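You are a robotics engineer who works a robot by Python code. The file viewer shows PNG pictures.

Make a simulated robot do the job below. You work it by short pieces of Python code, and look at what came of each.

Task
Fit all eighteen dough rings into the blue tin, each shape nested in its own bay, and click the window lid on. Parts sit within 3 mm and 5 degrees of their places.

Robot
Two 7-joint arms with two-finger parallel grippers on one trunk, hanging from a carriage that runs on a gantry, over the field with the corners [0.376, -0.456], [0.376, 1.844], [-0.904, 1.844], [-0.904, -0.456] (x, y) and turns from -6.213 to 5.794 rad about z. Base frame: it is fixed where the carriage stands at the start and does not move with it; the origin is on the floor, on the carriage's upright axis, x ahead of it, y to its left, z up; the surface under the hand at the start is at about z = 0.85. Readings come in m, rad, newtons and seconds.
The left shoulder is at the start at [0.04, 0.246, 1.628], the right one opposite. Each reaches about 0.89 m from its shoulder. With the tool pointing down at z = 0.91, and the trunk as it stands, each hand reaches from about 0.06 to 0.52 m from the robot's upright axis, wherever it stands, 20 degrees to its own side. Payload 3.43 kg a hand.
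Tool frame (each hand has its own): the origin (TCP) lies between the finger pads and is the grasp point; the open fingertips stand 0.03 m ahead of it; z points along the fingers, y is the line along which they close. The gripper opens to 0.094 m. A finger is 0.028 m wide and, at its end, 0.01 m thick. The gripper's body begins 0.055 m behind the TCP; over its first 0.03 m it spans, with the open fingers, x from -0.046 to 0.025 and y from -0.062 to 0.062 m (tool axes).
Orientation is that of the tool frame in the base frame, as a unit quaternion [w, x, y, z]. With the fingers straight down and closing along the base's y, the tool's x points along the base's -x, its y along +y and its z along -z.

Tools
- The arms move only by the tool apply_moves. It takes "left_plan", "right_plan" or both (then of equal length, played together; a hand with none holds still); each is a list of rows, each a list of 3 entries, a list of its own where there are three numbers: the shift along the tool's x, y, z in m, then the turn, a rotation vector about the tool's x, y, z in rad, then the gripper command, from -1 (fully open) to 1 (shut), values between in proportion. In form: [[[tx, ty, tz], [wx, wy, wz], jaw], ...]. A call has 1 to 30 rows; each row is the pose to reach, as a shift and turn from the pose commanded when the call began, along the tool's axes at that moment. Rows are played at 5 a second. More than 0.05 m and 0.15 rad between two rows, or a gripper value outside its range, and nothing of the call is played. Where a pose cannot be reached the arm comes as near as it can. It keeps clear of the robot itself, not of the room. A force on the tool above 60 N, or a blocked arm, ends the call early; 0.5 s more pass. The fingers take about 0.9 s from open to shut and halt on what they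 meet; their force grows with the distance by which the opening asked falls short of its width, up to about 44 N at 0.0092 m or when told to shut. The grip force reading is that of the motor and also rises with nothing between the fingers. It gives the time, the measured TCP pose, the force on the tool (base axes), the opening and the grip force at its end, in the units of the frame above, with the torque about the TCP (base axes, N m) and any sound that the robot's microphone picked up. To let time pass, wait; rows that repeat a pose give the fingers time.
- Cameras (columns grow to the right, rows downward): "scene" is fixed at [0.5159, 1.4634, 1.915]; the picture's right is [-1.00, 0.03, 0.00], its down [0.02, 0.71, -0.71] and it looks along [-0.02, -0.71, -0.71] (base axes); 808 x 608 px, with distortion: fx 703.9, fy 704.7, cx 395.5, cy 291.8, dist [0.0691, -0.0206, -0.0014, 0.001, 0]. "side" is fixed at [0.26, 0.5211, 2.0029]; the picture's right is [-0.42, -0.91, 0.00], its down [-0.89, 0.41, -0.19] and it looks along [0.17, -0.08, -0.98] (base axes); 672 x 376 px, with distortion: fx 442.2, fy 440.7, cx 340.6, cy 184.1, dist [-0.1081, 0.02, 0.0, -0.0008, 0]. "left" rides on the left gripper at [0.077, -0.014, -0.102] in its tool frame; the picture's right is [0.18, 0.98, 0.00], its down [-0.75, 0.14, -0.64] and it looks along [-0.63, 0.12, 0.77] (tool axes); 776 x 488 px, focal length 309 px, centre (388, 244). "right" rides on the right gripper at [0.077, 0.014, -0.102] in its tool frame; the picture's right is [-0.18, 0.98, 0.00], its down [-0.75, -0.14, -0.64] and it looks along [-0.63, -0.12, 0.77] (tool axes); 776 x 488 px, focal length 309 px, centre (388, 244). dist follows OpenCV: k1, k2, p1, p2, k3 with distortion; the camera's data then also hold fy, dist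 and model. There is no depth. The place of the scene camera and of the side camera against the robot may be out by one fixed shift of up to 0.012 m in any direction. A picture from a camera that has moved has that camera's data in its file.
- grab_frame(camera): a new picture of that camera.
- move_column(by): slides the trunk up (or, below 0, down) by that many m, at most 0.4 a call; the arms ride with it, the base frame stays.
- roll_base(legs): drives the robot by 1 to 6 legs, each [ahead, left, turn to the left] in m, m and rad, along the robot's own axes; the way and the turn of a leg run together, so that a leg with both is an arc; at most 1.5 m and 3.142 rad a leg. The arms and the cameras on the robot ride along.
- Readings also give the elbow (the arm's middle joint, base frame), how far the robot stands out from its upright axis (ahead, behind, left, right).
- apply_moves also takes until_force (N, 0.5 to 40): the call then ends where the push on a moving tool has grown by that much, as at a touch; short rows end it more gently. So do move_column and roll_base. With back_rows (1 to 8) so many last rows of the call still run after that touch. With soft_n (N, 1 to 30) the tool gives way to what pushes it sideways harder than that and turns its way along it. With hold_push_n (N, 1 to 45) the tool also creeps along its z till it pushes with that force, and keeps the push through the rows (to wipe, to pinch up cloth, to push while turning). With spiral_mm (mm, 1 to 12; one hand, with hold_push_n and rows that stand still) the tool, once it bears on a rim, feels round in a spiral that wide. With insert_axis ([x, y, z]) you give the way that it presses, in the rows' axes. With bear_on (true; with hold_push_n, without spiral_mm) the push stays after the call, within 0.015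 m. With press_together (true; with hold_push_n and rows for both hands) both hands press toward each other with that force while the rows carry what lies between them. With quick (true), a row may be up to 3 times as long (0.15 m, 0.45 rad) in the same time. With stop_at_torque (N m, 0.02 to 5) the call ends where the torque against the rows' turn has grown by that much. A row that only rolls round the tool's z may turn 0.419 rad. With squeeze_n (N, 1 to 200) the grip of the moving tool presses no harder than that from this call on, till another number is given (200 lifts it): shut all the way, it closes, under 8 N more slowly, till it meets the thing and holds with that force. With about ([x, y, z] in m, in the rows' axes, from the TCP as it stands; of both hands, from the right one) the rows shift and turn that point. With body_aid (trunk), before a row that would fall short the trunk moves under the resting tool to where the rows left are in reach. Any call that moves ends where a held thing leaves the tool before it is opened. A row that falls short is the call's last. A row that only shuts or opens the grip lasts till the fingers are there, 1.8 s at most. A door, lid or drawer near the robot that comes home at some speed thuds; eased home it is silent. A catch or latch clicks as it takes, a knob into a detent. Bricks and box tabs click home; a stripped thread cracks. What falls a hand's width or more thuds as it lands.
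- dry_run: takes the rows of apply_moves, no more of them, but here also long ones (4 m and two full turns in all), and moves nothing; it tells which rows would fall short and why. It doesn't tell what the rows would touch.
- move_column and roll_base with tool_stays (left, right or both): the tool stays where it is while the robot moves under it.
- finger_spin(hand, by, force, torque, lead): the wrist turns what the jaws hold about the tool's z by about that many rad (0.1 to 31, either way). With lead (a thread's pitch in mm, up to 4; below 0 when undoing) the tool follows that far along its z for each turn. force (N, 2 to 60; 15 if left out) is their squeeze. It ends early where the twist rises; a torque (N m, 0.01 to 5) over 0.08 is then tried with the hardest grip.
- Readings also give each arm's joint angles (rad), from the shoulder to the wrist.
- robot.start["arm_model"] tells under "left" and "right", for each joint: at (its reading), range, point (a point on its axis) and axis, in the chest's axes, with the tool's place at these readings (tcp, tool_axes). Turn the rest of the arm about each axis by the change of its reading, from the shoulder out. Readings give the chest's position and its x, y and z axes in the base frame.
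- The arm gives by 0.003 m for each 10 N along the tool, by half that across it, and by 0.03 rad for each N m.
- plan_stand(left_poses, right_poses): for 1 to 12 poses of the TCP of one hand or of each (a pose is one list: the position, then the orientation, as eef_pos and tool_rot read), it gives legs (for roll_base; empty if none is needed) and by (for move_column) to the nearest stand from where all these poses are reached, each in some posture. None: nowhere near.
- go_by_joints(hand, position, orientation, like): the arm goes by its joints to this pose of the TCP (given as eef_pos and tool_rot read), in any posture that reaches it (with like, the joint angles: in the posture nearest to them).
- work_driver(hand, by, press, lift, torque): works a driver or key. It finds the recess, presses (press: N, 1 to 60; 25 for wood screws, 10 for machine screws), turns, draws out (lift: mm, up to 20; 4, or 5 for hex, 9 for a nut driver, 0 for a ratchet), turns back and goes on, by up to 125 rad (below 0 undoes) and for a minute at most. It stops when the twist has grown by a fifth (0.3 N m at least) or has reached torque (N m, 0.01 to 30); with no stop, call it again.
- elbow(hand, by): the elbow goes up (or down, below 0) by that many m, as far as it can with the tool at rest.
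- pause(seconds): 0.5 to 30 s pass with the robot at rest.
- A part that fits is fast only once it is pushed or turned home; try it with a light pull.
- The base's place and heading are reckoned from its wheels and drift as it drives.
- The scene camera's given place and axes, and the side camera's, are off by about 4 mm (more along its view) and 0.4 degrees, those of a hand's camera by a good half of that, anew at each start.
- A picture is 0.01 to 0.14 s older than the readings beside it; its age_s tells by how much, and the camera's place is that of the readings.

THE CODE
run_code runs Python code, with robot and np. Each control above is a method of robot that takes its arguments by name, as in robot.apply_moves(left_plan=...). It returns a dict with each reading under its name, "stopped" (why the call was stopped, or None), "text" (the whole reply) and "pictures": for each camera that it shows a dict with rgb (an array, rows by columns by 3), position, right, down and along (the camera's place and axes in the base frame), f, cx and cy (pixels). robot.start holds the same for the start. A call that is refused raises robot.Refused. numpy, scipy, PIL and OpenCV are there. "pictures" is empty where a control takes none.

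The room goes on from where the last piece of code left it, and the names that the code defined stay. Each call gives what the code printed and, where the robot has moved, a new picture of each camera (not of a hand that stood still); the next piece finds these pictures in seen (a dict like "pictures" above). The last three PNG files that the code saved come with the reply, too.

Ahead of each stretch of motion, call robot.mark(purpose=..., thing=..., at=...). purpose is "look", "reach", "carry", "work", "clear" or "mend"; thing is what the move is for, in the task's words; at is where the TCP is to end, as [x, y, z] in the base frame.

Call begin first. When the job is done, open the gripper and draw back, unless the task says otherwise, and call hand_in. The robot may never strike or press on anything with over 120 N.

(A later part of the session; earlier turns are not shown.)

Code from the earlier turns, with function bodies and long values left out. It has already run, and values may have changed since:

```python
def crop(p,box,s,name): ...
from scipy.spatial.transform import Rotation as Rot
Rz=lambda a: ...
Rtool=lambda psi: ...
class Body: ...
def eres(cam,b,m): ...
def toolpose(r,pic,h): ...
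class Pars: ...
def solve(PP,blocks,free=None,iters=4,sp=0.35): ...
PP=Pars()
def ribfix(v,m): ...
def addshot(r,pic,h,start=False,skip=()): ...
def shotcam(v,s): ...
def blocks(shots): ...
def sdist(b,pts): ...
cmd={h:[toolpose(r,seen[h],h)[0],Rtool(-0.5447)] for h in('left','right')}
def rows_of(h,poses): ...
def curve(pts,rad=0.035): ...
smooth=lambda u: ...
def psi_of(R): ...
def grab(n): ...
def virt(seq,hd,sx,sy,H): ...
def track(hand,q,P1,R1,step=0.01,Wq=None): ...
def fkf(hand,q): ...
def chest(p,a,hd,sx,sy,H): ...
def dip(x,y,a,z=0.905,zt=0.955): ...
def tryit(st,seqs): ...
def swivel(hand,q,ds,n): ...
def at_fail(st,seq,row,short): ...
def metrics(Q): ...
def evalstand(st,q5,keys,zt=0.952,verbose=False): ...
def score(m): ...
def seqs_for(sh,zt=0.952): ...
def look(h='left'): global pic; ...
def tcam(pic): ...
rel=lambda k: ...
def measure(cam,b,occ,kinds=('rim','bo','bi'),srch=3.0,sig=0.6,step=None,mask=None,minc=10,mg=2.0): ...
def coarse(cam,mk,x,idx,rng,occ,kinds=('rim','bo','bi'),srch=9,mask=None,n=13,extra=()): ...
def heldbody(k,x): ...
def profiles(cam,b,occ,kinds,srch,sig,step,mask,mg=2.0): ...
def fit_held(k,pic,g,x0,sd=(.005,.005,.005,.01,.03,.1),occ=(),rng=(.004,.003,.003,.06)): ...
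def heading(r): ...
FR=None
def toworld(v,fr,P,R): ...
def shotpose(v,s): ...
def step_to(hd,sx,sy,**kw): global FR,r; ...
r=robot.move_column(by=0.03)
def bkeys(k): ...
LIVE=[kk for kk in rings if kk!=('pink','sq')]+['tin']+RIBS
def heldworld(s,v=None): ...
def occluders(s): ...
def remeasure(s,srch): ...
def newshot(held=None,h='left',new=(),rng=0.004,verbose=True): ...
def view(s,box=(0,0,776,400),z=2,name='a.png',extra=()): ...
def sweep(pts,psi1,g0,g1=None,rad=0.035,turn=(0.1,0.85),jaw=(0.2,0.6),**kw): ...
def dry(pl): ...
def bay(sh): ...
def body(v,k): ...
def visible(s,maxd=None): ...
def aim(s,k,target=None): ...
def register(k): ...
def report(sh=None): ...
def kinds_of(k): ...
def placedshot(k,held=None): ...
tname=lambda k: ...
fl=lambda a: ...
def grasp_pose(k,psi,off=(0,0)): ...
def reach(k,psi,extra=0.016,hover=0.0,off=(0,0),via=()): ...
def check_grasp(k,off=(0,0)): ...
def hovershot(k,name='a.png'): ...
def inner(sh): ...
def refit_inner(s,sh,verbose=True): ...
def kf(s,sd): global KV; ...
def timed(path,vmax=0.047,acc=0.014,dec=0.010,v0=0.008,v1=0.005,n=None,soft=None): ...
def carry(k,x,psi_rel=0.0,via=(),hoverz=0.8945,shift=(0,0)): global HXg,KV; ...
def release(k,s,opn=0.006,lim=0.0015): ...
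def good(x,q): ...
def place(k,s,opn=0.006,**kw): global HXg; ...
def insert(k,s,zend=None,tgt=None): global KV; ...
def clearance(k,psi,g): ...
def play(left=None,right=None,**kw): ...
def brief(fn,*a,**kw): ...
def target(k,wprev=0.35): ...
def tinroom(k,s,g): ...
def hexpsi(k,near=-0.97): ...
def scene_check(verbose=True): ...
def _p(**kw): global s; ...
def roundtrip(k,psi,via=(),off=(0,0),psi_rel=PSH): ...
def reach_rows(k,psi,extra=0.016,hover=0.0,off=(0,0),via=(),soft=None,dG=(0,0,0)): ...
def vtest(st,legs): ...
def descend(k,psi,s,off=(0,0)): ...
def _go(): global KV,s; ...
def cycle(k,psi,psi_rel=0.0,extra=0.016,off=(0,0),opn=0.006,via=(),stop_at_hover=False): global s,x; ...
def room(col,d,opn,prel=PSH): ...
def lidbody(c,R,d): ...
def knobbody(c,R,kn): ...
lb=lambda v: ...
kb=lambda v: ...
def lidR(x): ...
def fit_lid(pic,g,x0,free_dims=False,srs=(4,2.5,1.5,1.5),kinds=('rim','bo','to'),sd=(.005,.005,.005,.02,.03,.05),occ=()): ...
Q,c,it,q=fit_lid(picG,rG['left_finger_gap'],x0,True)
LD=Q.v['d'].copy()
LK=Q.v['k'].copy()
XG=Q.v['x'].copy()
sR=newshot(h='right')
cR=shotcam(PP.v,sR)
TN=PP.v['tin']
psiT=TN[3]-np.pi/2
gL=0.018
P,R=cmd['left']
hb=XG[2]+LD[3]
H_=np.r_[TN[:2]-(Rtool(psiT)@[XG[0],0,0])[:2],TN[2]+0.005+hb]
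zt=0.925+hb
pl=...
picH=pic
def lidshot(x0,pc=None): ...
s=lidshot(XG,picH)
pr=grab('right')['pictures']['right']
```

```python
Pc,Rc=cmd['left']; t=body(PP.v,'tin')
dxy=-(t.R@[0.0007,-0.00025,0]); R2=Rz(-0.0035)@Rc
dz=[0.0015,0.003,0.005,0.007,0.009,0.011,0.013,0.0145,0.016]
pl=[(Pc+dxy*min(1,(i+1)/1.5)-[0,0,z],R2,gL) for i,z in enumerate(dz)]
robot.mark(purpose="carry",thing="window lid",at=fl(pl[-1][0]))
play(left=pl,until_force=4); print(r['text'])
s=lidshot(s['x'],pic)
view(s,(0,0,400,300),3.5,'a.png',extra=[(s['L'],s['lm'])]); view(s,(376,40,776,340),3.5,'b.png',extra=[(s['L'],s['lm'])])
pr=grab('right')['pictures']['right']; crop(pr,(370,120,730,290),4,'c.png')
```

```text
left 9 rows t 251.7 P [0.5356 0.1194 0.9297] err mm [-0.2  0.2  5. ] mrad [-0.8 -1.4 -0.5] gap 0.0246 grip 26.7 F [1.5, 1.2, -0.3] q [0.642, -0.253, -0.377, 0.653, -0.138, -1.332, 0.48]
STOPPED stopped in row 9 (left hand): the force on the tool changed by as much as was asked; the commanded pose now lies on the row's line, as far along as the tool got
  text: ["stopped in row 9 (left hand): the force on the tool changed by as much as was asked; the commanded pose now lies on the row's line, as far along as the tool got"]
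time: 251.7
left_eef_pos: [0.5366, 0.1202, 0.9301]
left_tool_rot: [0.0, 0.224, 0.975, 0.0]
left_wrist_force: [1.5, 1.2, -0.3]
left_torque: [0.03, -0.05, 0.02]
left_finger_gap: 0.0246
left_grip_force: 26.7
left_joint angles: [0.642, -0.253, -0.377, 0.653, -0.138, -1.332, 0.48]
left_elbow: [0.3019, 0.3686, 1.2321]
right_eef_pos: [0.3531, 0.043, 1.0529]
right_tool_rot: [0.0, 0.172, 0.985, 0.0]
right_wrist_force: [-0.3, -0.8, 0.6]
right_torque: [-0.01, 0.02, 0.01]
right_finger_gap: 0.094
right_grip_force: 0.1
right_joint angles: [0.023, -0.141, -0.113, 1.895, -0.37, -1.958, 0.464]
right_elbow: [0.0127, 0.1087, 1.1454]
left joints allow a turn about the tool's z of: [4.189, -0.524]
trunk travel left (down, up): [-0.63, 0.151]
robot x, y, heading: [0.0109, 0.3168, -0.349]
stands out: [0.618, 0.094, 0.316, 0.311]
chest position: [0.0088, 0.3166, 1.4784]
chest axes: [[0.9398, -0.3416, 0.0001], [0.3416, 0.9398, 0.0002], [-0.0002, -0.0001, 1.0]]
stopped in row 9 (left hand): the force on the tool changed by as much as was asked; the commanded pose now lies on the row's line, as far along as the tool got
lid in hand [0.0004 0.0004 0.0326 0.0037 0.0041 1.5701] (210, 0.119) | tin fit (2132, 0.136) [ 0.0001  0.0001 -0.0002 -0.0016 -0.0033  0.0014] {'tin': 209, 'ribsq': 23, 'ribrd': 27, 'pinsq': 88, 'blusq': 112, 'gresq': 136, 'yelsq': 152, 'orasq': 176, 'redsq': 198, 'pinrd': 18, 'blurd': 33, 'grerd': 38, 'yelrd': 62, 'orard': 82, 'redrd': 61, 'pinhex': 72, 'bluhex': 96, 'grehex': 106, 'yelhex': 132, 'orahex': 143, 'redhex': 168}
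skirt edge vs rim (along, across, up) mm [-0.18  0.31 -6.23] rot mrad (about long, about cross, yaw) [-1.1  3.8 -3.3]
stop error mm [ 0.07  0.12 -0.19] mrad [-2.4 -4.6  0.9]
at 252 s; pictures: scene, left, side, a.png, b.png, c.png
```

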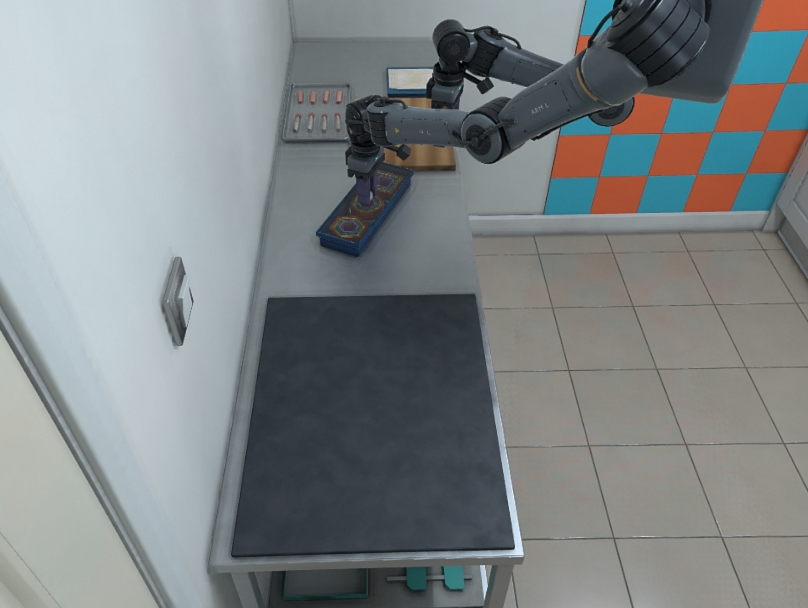

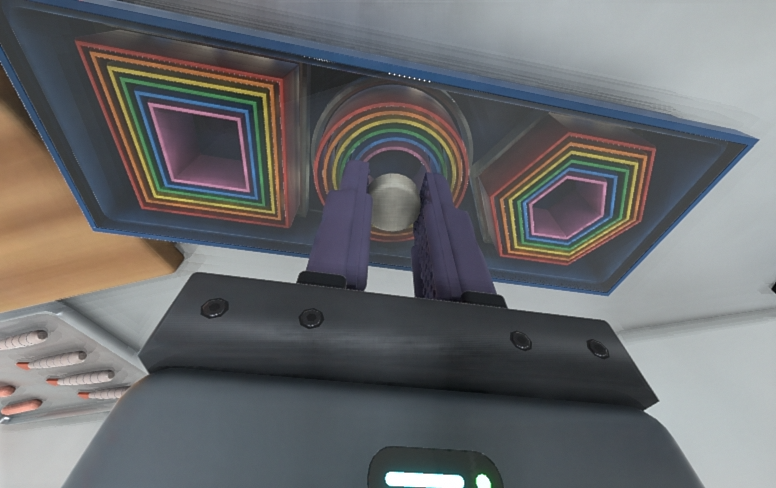

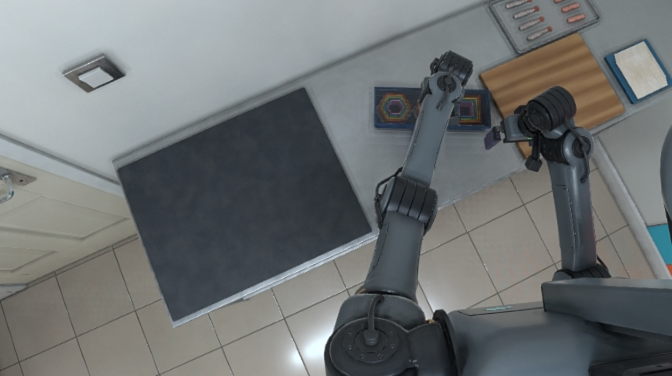

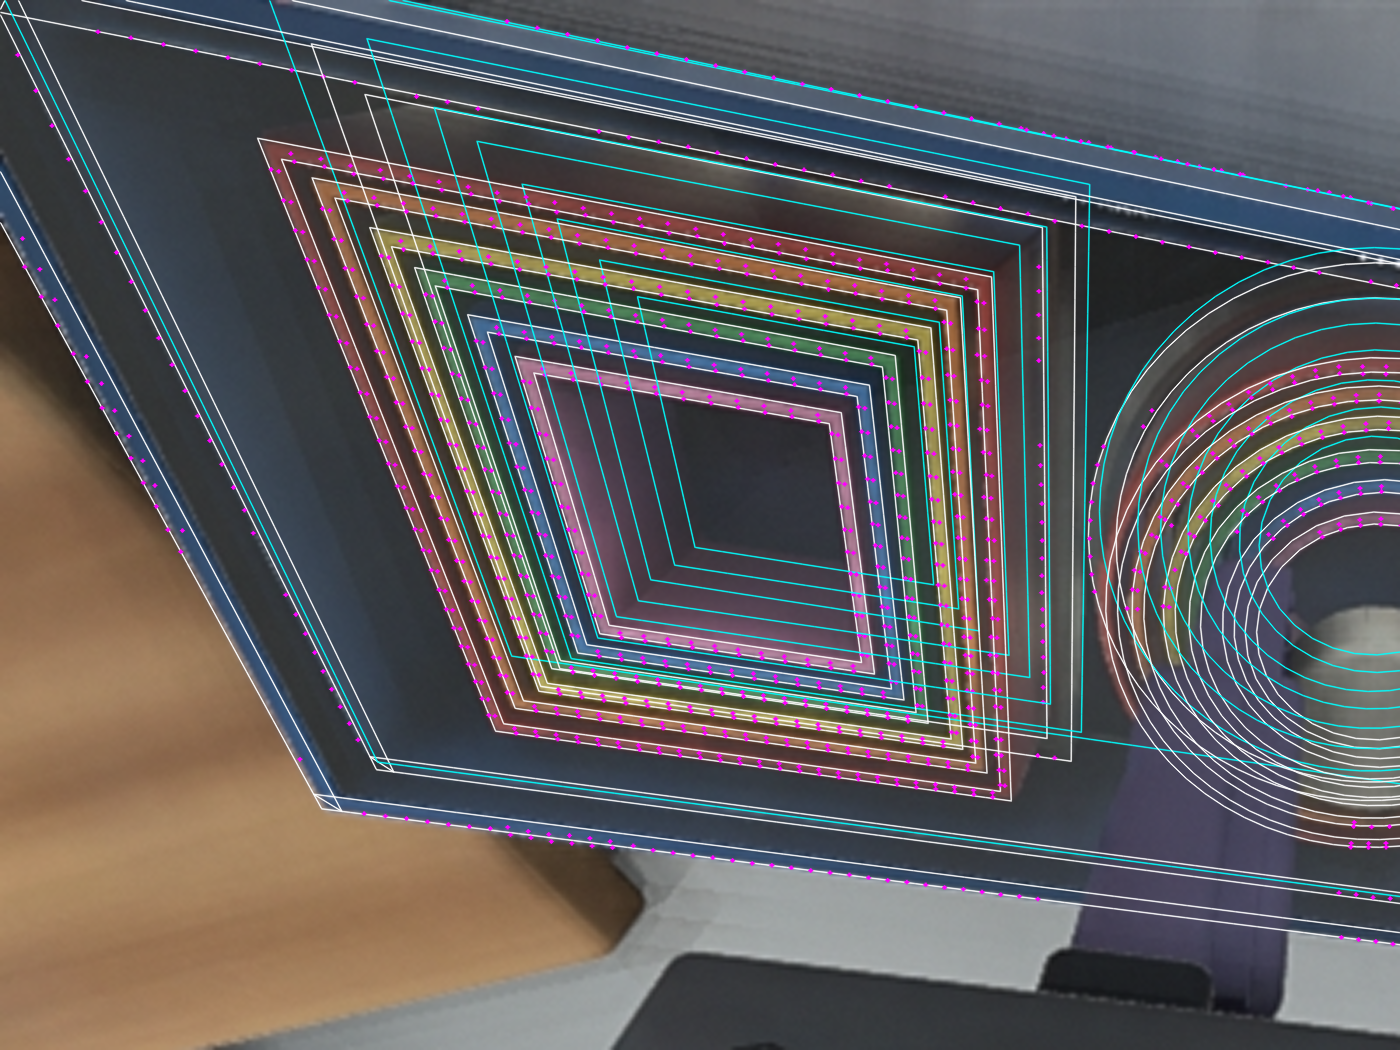

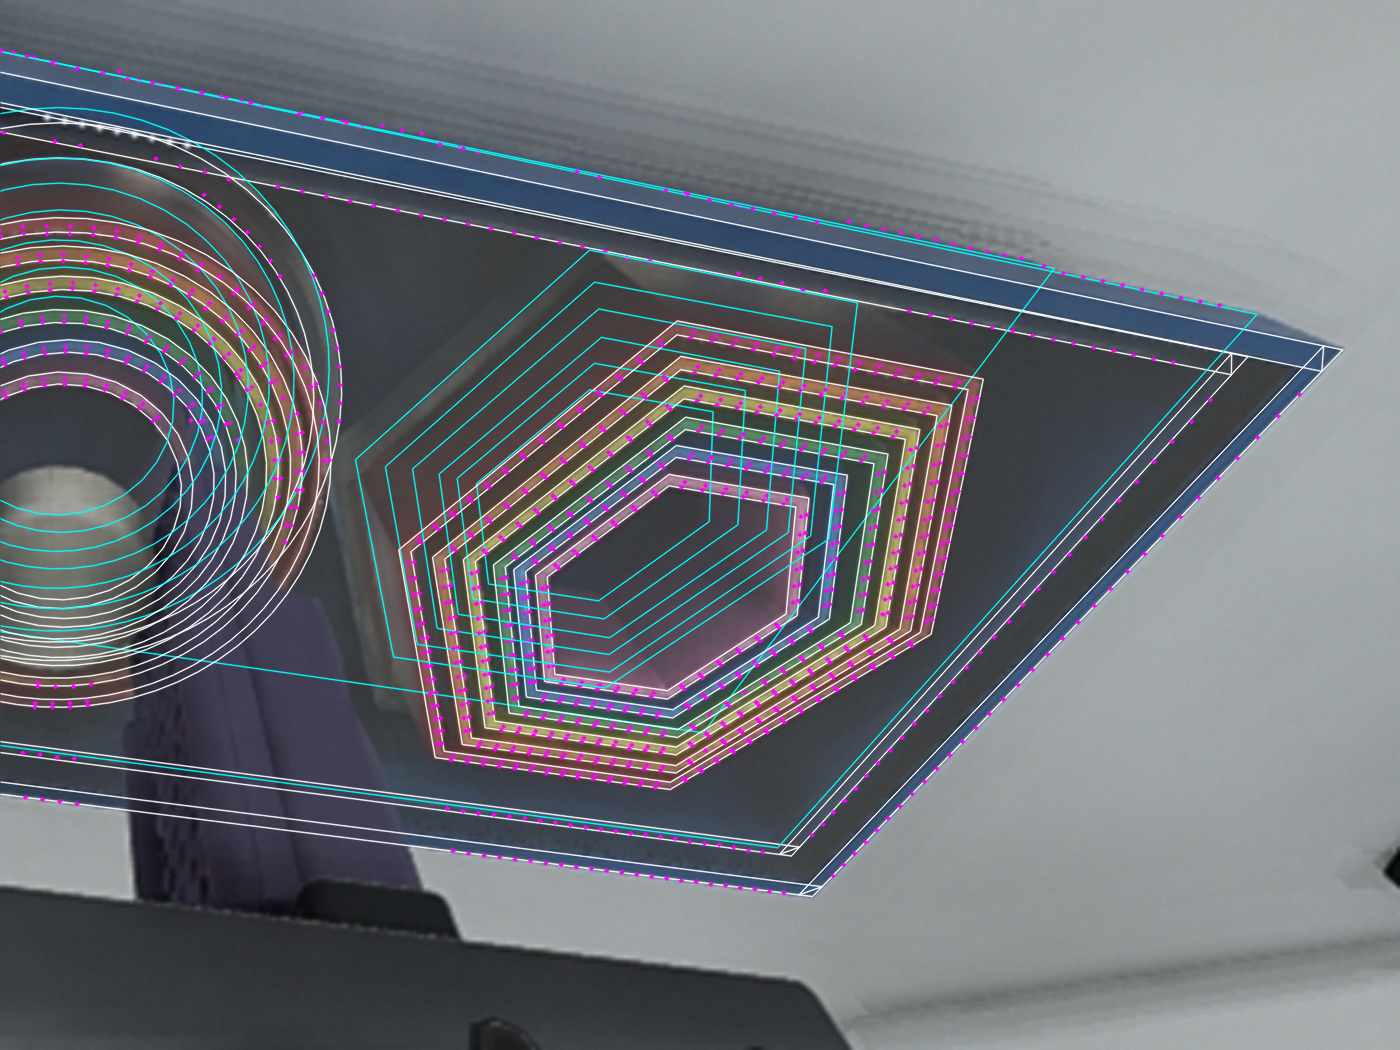

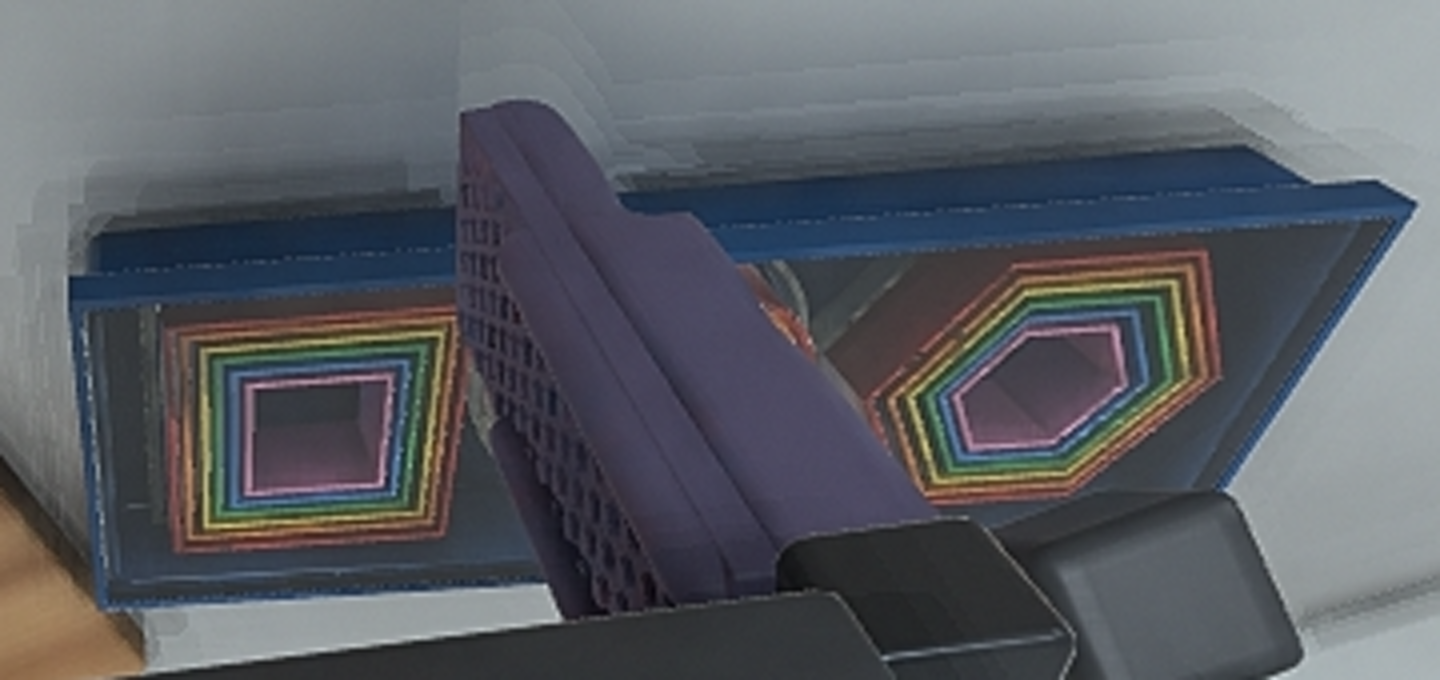

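```python
Pc,Rc=cmd['left']; x_pre=s['x'].copy()
robot.mark(purpose="work",thing="window lid",at=fl(Pc-[0,0,0.004]))
jaw=float(np.clip(1-2*gL/0.094,-1,1))
r=robot.apply_moves(left_plan=[[[0,0,0],[0,0,0],jaw]]*7,hold_push_n=25); print(r['text'])
P,R=toworld(PP.v,FR,*toolpose(r,look('left'),'left')); cmd['left'][0]=P.copy(); print(P)
s=lidshot(x_pre,pic)
view(s,(0,0,400,300),3.5,'a.png',extra=[(s['L'],s['lm'])]); view(s,(376,40,776,340),3.5,'b.png',extra=[(s['L'],s['lm'])])
pr=grab('right')['pictures']['right']; crop(pr,(370,120,730,290),4,'c.png')
```

```text
time: 253.3
left_eef_pos: [0.5368, 0.1199, 0.9272]
left_tool_rot: [-0.001, 0.224, 0.975, 0.004]
left_wrist_force: [-6.8, 8.3, 23.4]
left_mean force: [-6.09, 7.29, 20.28]
left_torque: [0.23, 0.15, 0.03]
left_finger_gap: 0.0246
left_grip_force: 27.1
left_joint angles: [0.66, -0.26, -0.377, 0.616, -0.133, -1.321, 0.476]
left_elbow: [0.3031, 0.3674, 1.2381]
right_eef_pos: [0.3539, 0.0434, 1.0539]
right_tool_rot: [0.001, 0.172, 0.985, 0.001]
right_wrist_force: [0.6, -0.5, 0.4]
right_mean force: [0.17, -0.04, 0.14]
right_torque: [-0.03, 0.01, 0.0]
right_finger_gap: 0.094
right_grip_force: 0.1
right_joint angles: [0.023, -0.141, -0.115, 1.894, -0.37, -1.957, 0.464]
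right_elbow: [0.0127, 0.1087, 1.1454]
left joints allow a turn about the tool's z of: [4.014, -0.524]
trunk travel left (down, up): [-0.63, 0.151]
robot x, y, heading: [0.0109, 0.3169, -0.349]
stands out: [0.62, 0.094, 0.317, 0.31]
chest position: [0.0077, 0.3171, 1.4767]
chest axes: [[0.9398, -0.3416, 0.0001], [0.3416, 0.9398, 0.0009], [-0.0004, -0.0008, 1.0]]
heard: snap
[0.5358 0.1197 0.9272]
lid in hand [ 0.0005  0.0003  0.0322  0.0088 -0.0017  1.5714] (210, 0.117) | tin fit (2160, 0.138) [ 0.0005 -0.0001  0.0007 -0.0013 -0.001   0.0015] {'tin': 220, 'ribsq': 26, 'ribrd': 27, 'pinsq': 89, 'blusq': 112, 'gresq': 136, 'yelsq': 152, 'orasq': 176, 'redsq': 200, 'pinrd': 19, 'blurd': 31, 'grerd': 40, 'yelrd': 61, 'orard': 85, 'redrd': 67, 'pinhex': 73, 'bluhex': 96, 'grehex': 107, 'yelhex': 132, 'orahex': 143, 'redhex': 168}
skirt edge vs rim (along, across, up) mm [ 0.21  0.05 -7.46] rot mrad (about long, about cross, yaw) [-0.7  3.8 -2.9]
stop error mm [ 0.52 -0.13  0.7 ] mrad [ 4.9 -1.3 -0.1]
at 253 s; pictures: scene, side, a.png, b.png, c.png
```

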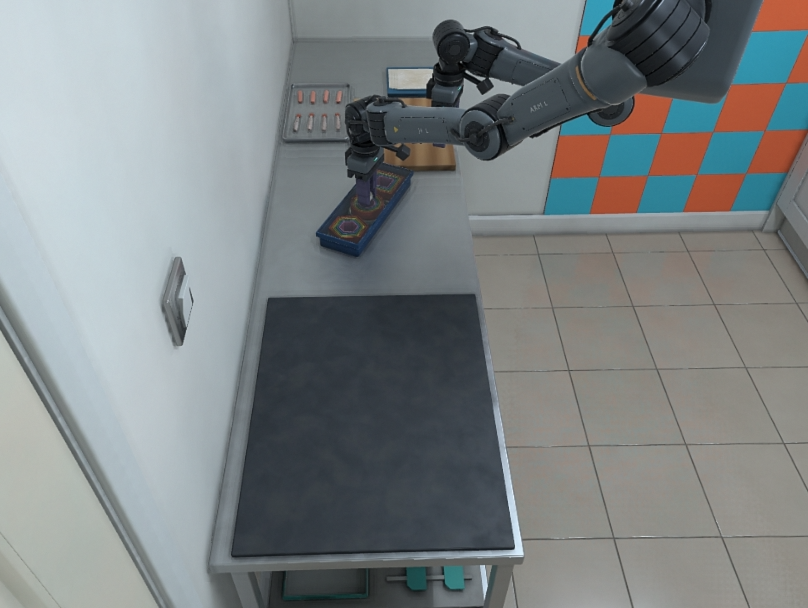

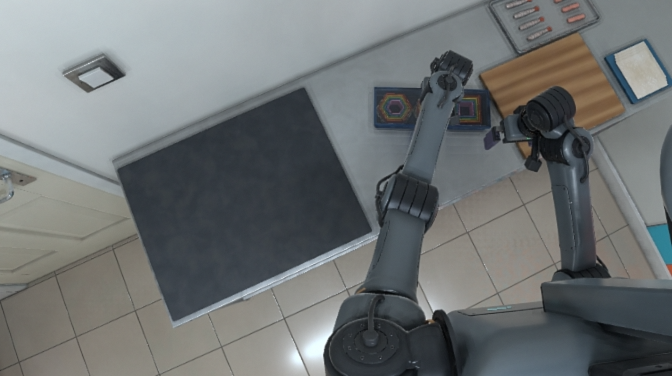

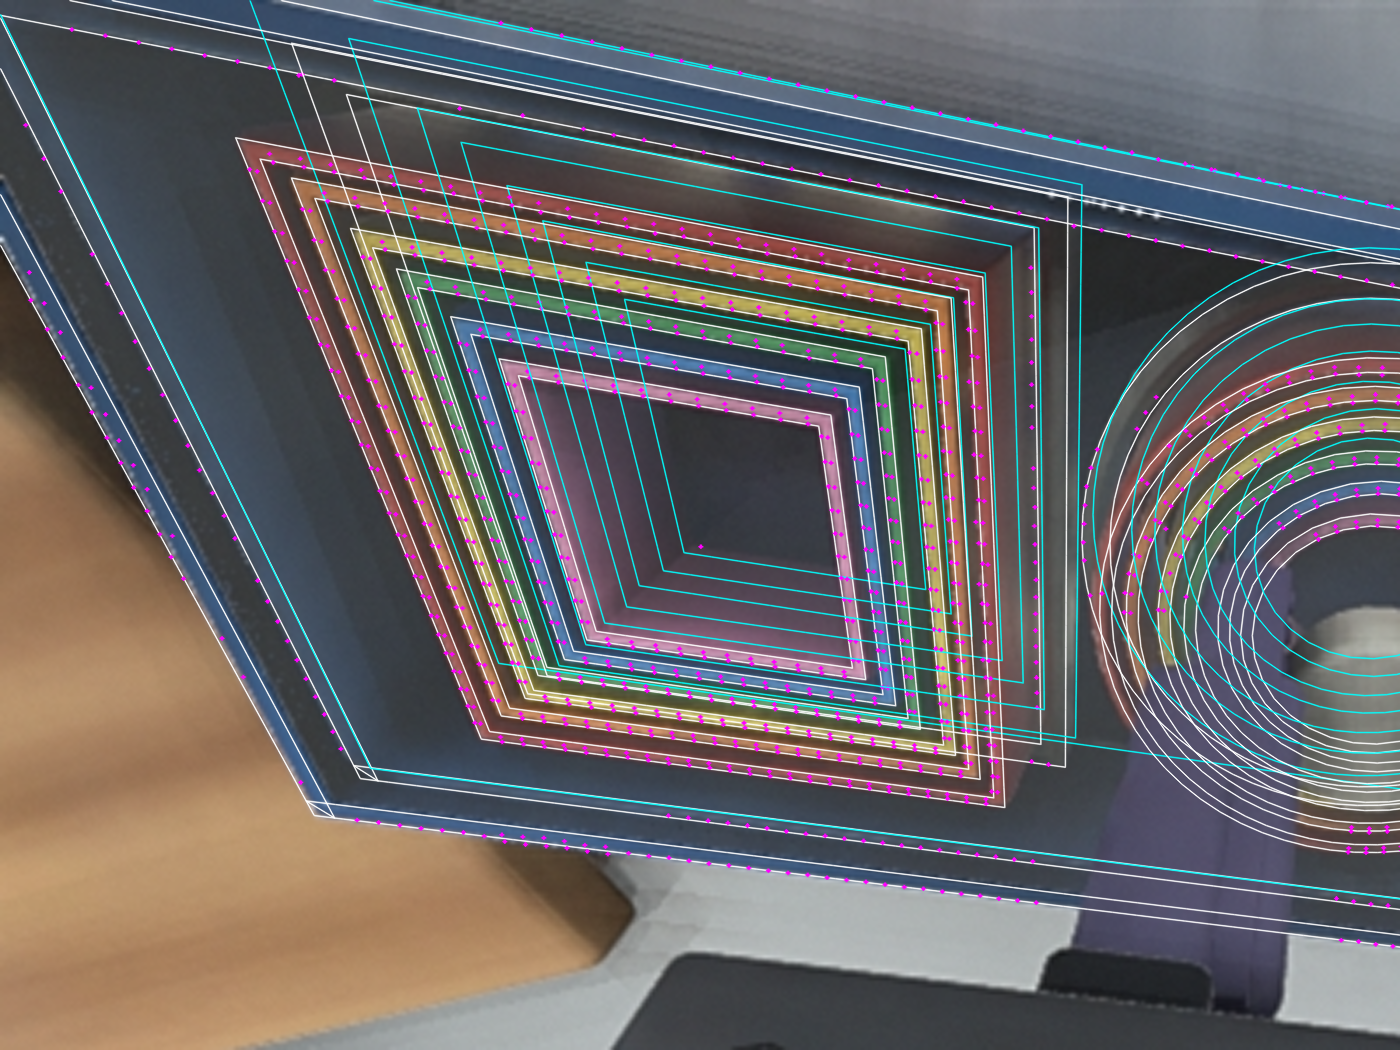

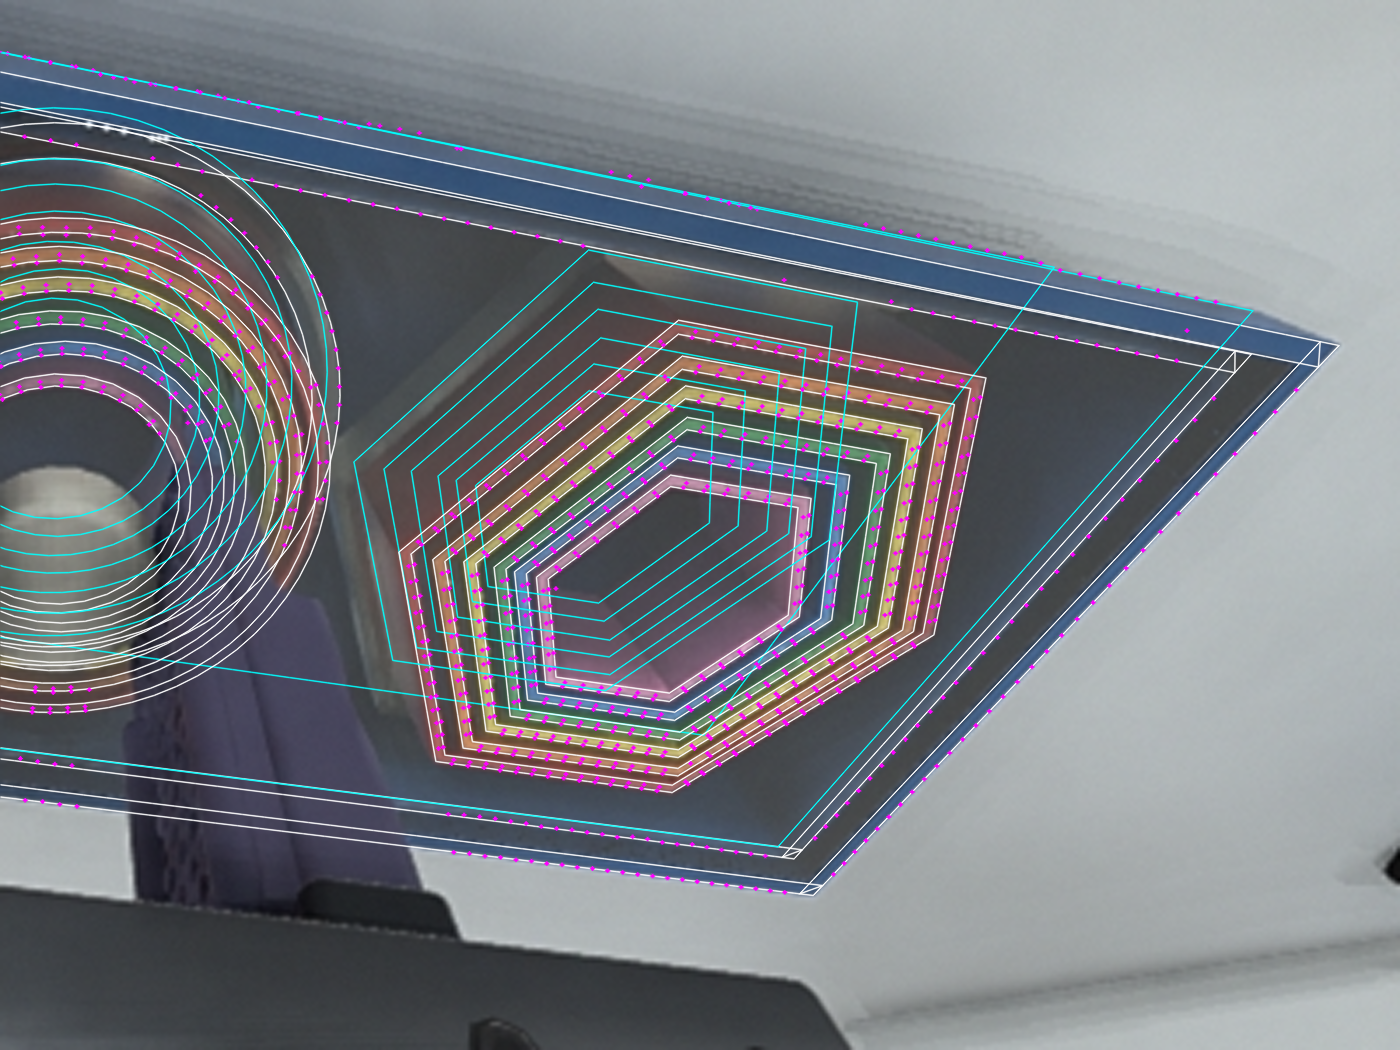

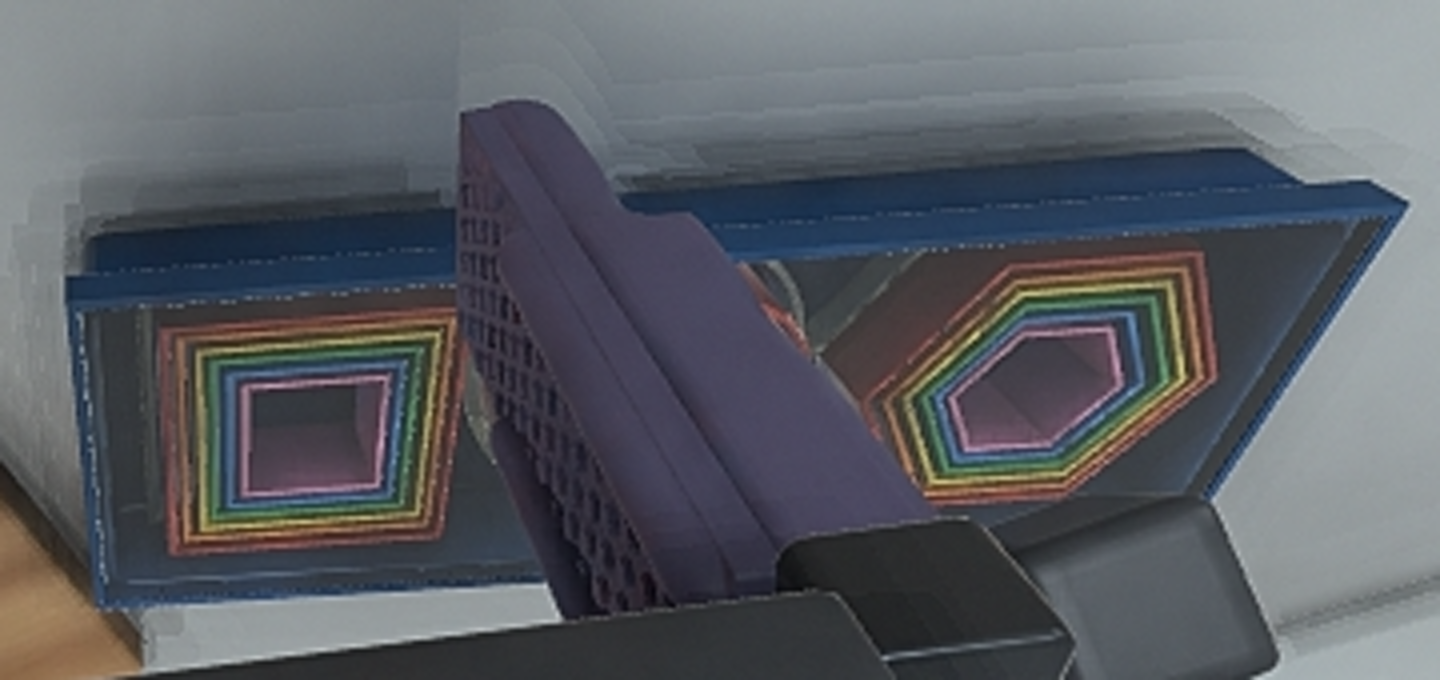

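```python
g_=grab('left'); print(g_['text'])
print(r.keys())
crop(g_['pictures']['left'],(0,0,776,320),1.9,'a.png')
```

```text
taken
dict_keys(['stopped', 'text', 'time', 'left_eef_pos', 'left_tool_rot', 'left_wrist_force', 'left_mean force', 'left_torque', 'left_finger_gap', 'left_grip_force', 'left_joint angles', 'left_elbow', 'right_eef_pos', 'right_tool_rot', 'right_wrist_force', 'right_mean force', 'right_torque', 'right_finger_gap', 'right_grip_force', 'right_joint angles', 'right_elbow', "left joints allow a turn about the tool's z of", 'trunk travel left (down, up)', 'robot x, y, heading', 'stands out', 'chest position', 'chest axes', 'heard', 'pictures'])
at 253 s; pictures: a.png
```

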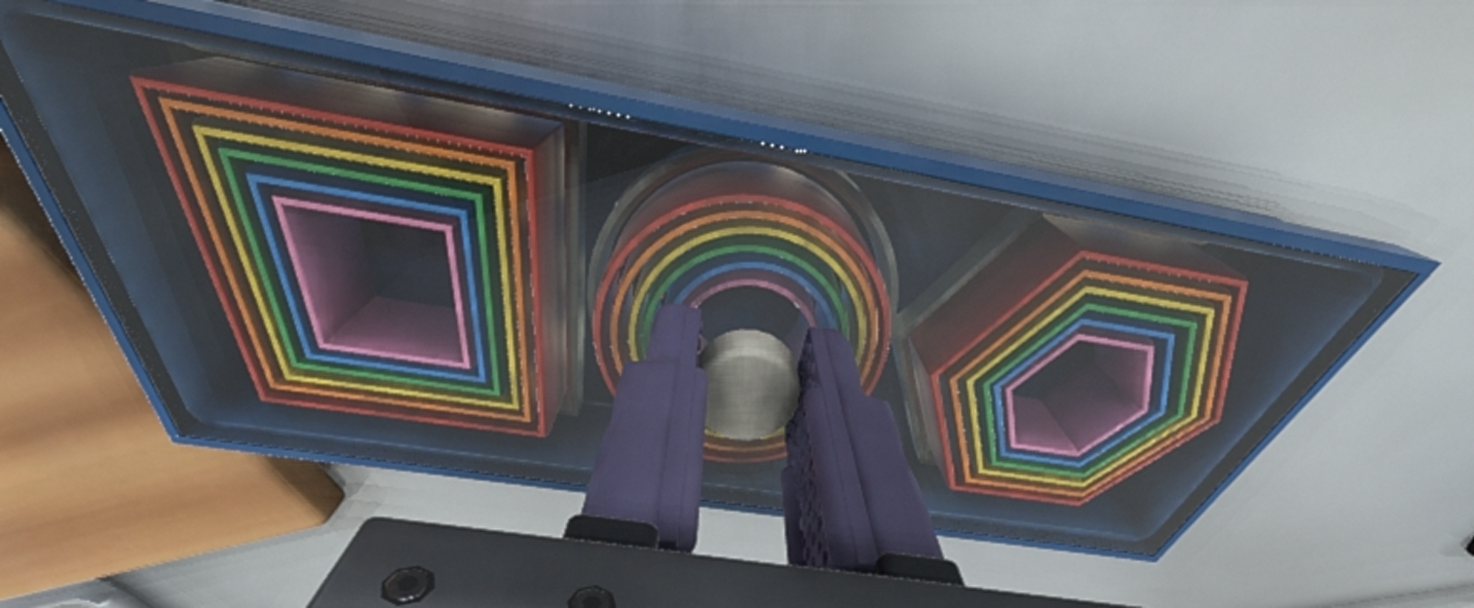

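```python
r=robot.pause(seconds=0.5); print({a:r[a] for a in r if a.startswith('left_') or a in('time','heard','chest position')})
P,R=toworld(PP.v,FR,*toolpose(r,look('left'),'left')); print(P)
s=lidshot(s['x'],pic)
```

```text
{'time': 253.8, 'left_eef_pos': [0.5368, 0.1199, 0.9272], 'left_tool_rot': [-0.001, 0.224, 0.974, 0.004], 'left_wrist_force': [-6.9, 8.9, 22.7], 'left_mean force': [-6.61, 8.3, 23.39], 'left_torque': [0.22, 0.14, 0.05], 'left_finger_gap': 0.0246, 'left_grip_force': 26.8, 'left_joint angles': [0.66, -0.26, -0.377, 0.616, -0.133, -1.321, 0.476], 'left_elbow': [0.3031, 0.3674, 1.2381], 'chest position': [0.0077, 0.3171, 1.4767]}
[0.5358 0.1197 0.9272]
lid in hand [ 0.0005  0.0003  0.0322  0.0089 -0.0018  1.5713] (212, 0.11) | tin fit (2154, 0.134) [ 0.0005 -0.0001  0.0007 -0.0012 -0.0003  0.0016] {'tin': 216, 'ribsq': 25, 'ribrd': 27, 'pinsq': 88, 'blusq': 112, 'gresq': 136, 'yelsq': 152, 'orasq': 176, 'redsq': 200, 'pinrd': 19, 'blurd': 31, 'grerd': 41, 'yelrd': 61, 'orard': 85, 'redrd': 66, 'pinhex': 73, 'bluhex': 96, 'grehex': 107, 'yelhex': 132, 'orahex': 143, 'redhex': 168}
skirt edge vs rim (along, across, up) mm [ 0.23  0.06 -7.45] rot mrad (about long, about cross, yaw) [-0.2  4.  -3.1]
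stop error mm [ 0.55 -0.13  0.7 ] mrad [ 5.1 -0.6 -0.1]
at 254 s; pictures: scene, side
```

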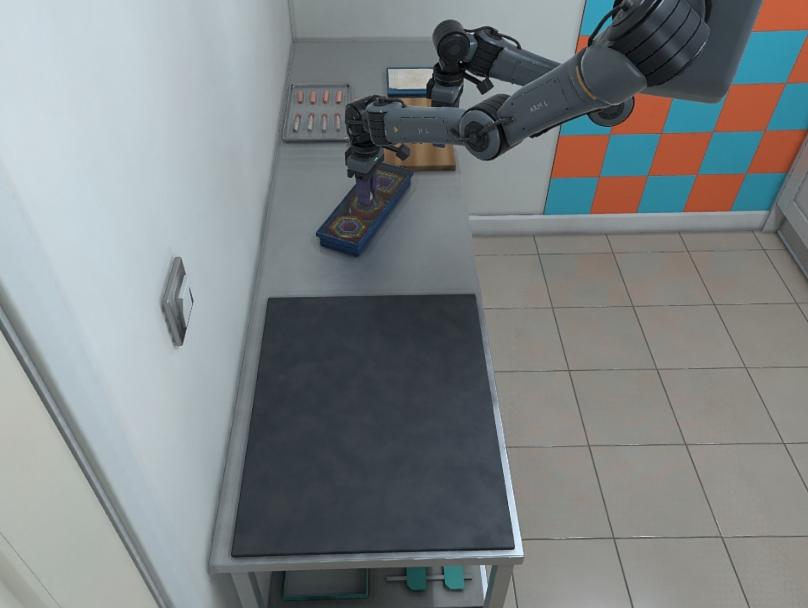

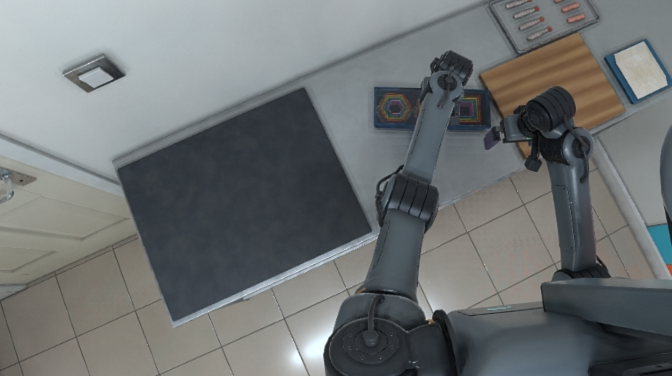

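```python
robot.mark(purpose="work",thing="window lid",at=fl(P+[0,0,0.002]))
F0=r['left_mean force'][2]
r=robot.apply_moves(left_plan=[[[0,0,-z],[0,0,0],jaw] for z in(0.002,0.004,0.0055)])
print({a:r[a] for a in r if a.startswith('left_') or a in('time','heard','stopped')})
P,R=toworld(PP.v,FR,*toolpose(r,look('left'),'left')); print(P)
s=lidshot(s['x'],pic)
```

```text
{'stopped': None, 'time': 254.7, 'left_eef_pos': [0.5367, 0.12, 0.9272], 'left_tool_rot': [0.001, 0.225, 0.974, 0.003], 'left_wrist_force': [0.2, 1.5, 6.5], 'left_torque': [0.12, 0.01, 0.03], 'left_finger_gap': 0.0246, 'left_grip_force': 26.7, 'left_joint angles': [0.649, -0.255, -0.38, 0.635, -0.133, -1.325, 0.478], 'left_elbow': [0.3007, 0.3695, 1.2385]}
[0.536  0.12   0.9273]
lid in hand [0.0006 0.0003 0.0321 0.0085 0.0026 1.5712] (217, 0.146) | tin fit (2161, 0.136) [ 0.0002 -0.0004  0.0005 -0.002  -0.0017  0.0027] {'tin': 225, 'ribsq': 24, 'ribrd': 27, 'pinsq': 89, 'blusq': 112, 'gresq': 136, 'yelsq': 152, 'orasq': 176, 'redsq': 200, 'pinrd': 19, 'blurd': 31, 'grerd': 41, 'yelrd': 62, 'orard': 85, 'redrd': 65, 'pinhex': 72, 'bluhex': 96, 'grehex': 106, 'yelhex': 132, 'orahex': 143, 'redhex': 168}
skirt edge vs rim (along, across, up) mm [ 0.26  0.07 -7.43] rot mrad (about long, about cross, yaw) [-0.9  4.2 -3.4]
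stop error mm [ 0.44 -0.06  0.68] mrad [ 2.4 -5.  -0.2]
at 255 s; pictures: scene, side
```

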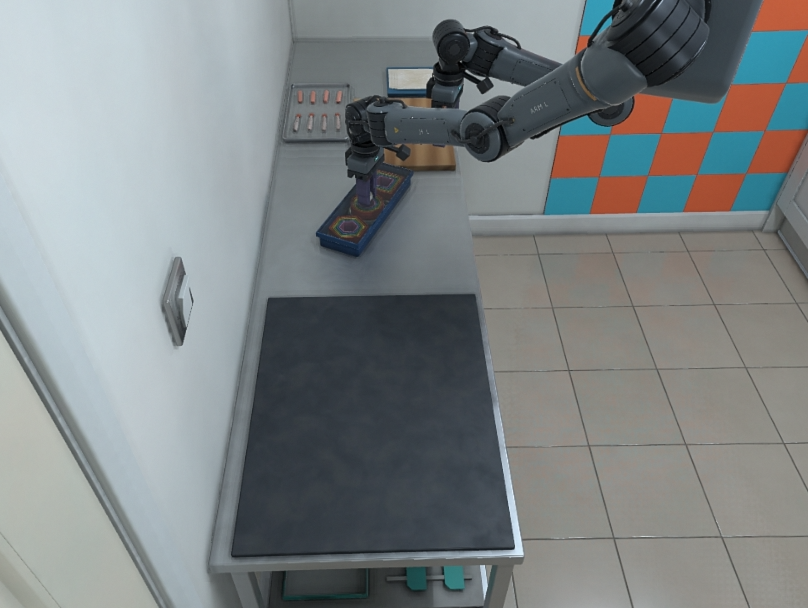

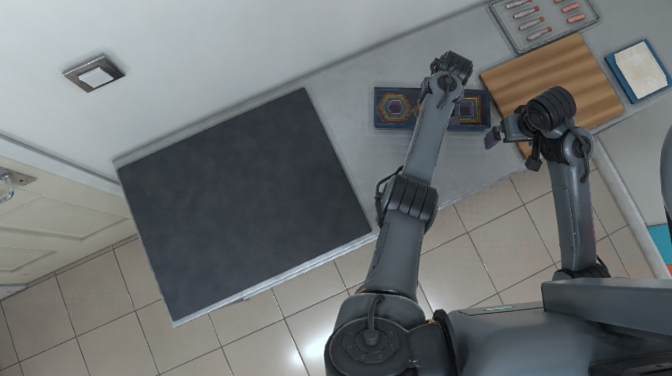

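```python
r=robot.apply_moves(left_plan=[[[0,0,-z],[0,0,0],jaw] for z in(0.002,0.004,0.004,0.004)])
print({a:r[a] for a in r if a.startswith('left_') or a in('time','heard','stopped')})
P,R=toworld(PP.v,FR,*toolpose(r,look('left'),'left')); print(P)
s=lidshot(s['x'],pic)
pr=grab('right')['pictures']['right']; crop(pr,(370,120,730,290),4,'c.png')
```

```text
{'stopped': None, 'time': 255.6, 'left_eef_pos': [0.5366, 0.1201, 0.9272], 'left_tool_rot': [0.002, 0.225, 0.974, 0.002], 'left_wrist_force': [2.3, -1.3, -1.8], 'left_mean force': [3.14, -0.93, -1.34], 'left_torque': [0.23, -0.18, 0.02], 'left_finger_gap': 0.0246, 'left_grip_force': 26.4, 'left_joint angles': [0.646, -0.253, -0.382, 0.642, -0.134, -1.325, 0.478], 'left_elbow': [0.3037, 0.3705, 1.2348]}
[0.5359 0.1201 0.9272]
lid in hand [0.0007 0.0004 0.0321 0.0077 0.0055 1.5709] (215, 0.117) | tin fit (2152, 0.134) [ 0.0003 -0.0004  0.0006 -0.0015 -0.0022  0.0033] {'tin': 222, 'ribsq': 20, 'ribrd': 27, 'pinsq': 89, 'blusq': 112, 'gresq': 136, 'yelsq': 152, 'orasq': 176, 'redsq': 200, 'pinrd': 19, 'blurd': 31, 'grerd': 41, 'yelrd': 62, 'orard': 83, 'redrd': 63, 'pinhex': 73, 'bluhex': 96, 'grehex': 107, 'yelhex': 132, 'orahex': 143, 'redhex': 168}
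skirt edge vs rim (along, across, up) mm [ 0.27  0.12 -7.41] rot mrad (about long, about cross, yaw) [-1.1  4.4 -3.6]
stop error mm [ 0.38 -0.    0.69] mrad [ 0.1 -7.4 -0.2]
at 256 s; pictures: scene, side, c.png
```

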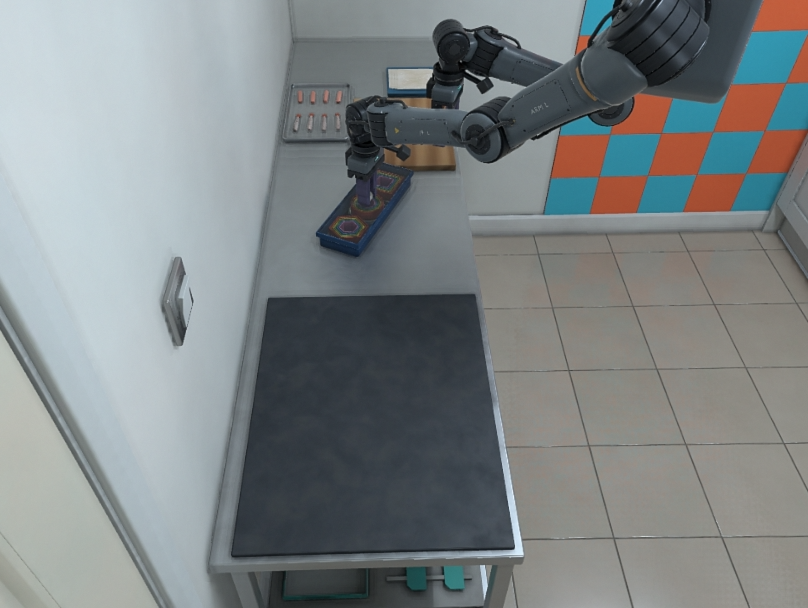

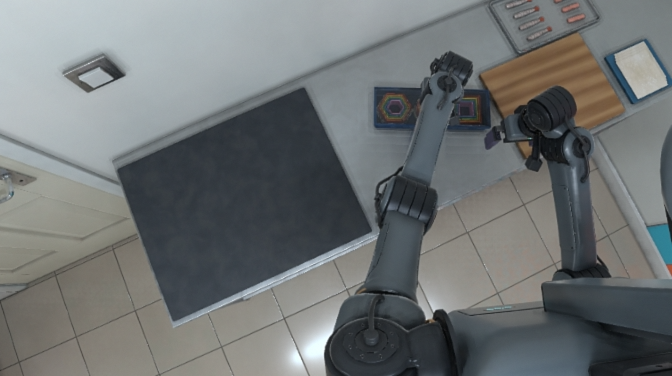

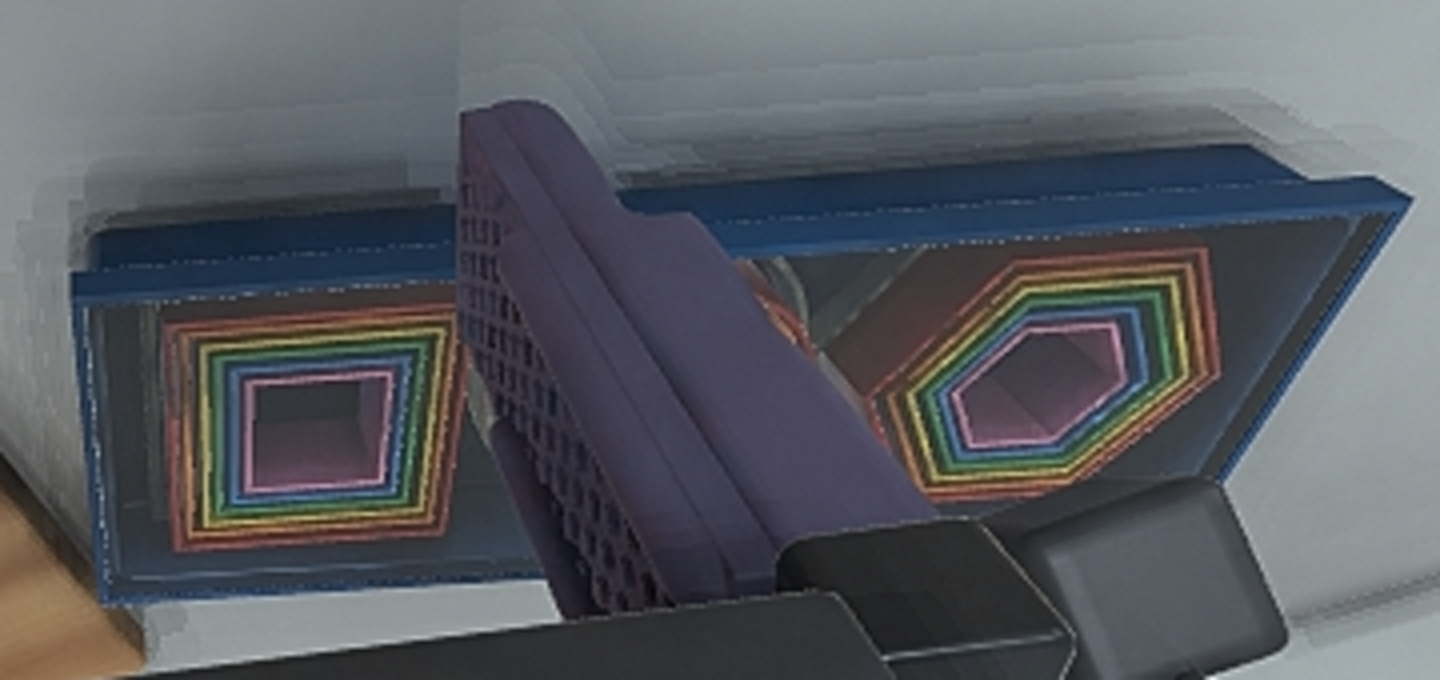

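```python
r=robot.apply_moves(left_plan=[[[0,0,-z],[0,0,0],jaw] for z in(0.001,0.002,0.002,0.002)],until_force=4)
print({a:r[a] for a in r if a.startswith('left_') or a in('time','heard','stopped')})
P,R=toworld(PP.v,FR,*toolpose(r,look('left'),'left')); print(P)
s=lidshot(s['x'],pic)
pr=grab('right')['pictures']['right']; crop(pr,(370,120,730,290),4,'c.png')
```

```text
{'stopped': "stopped in row 3 (left hand): the force on the tool changed by as much as was asked; the commanded pose now lies on the row's line, as far along as the tool got", 'time': 256.8, 'left_eef_pos': [0.5353, 0.1207, 0.9277], 'left_tool_rot': [0.001, 0.225, 0.974, 0.002], 'left_wrist_force': [0.3, 0.9, -0.6], 'left_torque': [0.27, -0.17, -0.01], 'left_finger_gap': 0.0246, 'left_grip_force': 27.0, 'left_joint angles': [0.642, -0.253, -0.379, 0.649, -0.134, -1.328, 0.478], 'left_elbow': [0.3015, 0.371, 1.2341]}
[0.5344 0.1204 0.9276]
lid in hand [0.0006 0.0004 0.0322 0.0053 0.0039 1.5703] (215, 0.142) | tin fit (1377, 0.277) [ 0.0007 -0.0004  0.0002  0.0024  0.0034 -0.01  ] {'tin': 101, 'ribsq': 14, 'ribrd': 27, 'pinsq': 44, 'blusq': 55, 'gresq': 65, 'yelsq': 104, 'orasq': 70, 'redsq': 131, 'yelrd': 10, 'orard': 17, 'redrd': 19, 'pinhex': 74, 'bluhex': 96, 'grehex': 106, 'yelhex': 132, 'orahex': 144, 'redhex': 168}
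skirt edge vs rim (along, across, up) mm [ 0.14  1.59 -7.47] rot mrad (about long, about cross, yaw) [  5.8   2.3 -17.5]
stop error mm [-0.75  0.3   0.68] mrad [  3.5   0.4 -13.6]
at 257 s; pictures: scene, side, c.png
```

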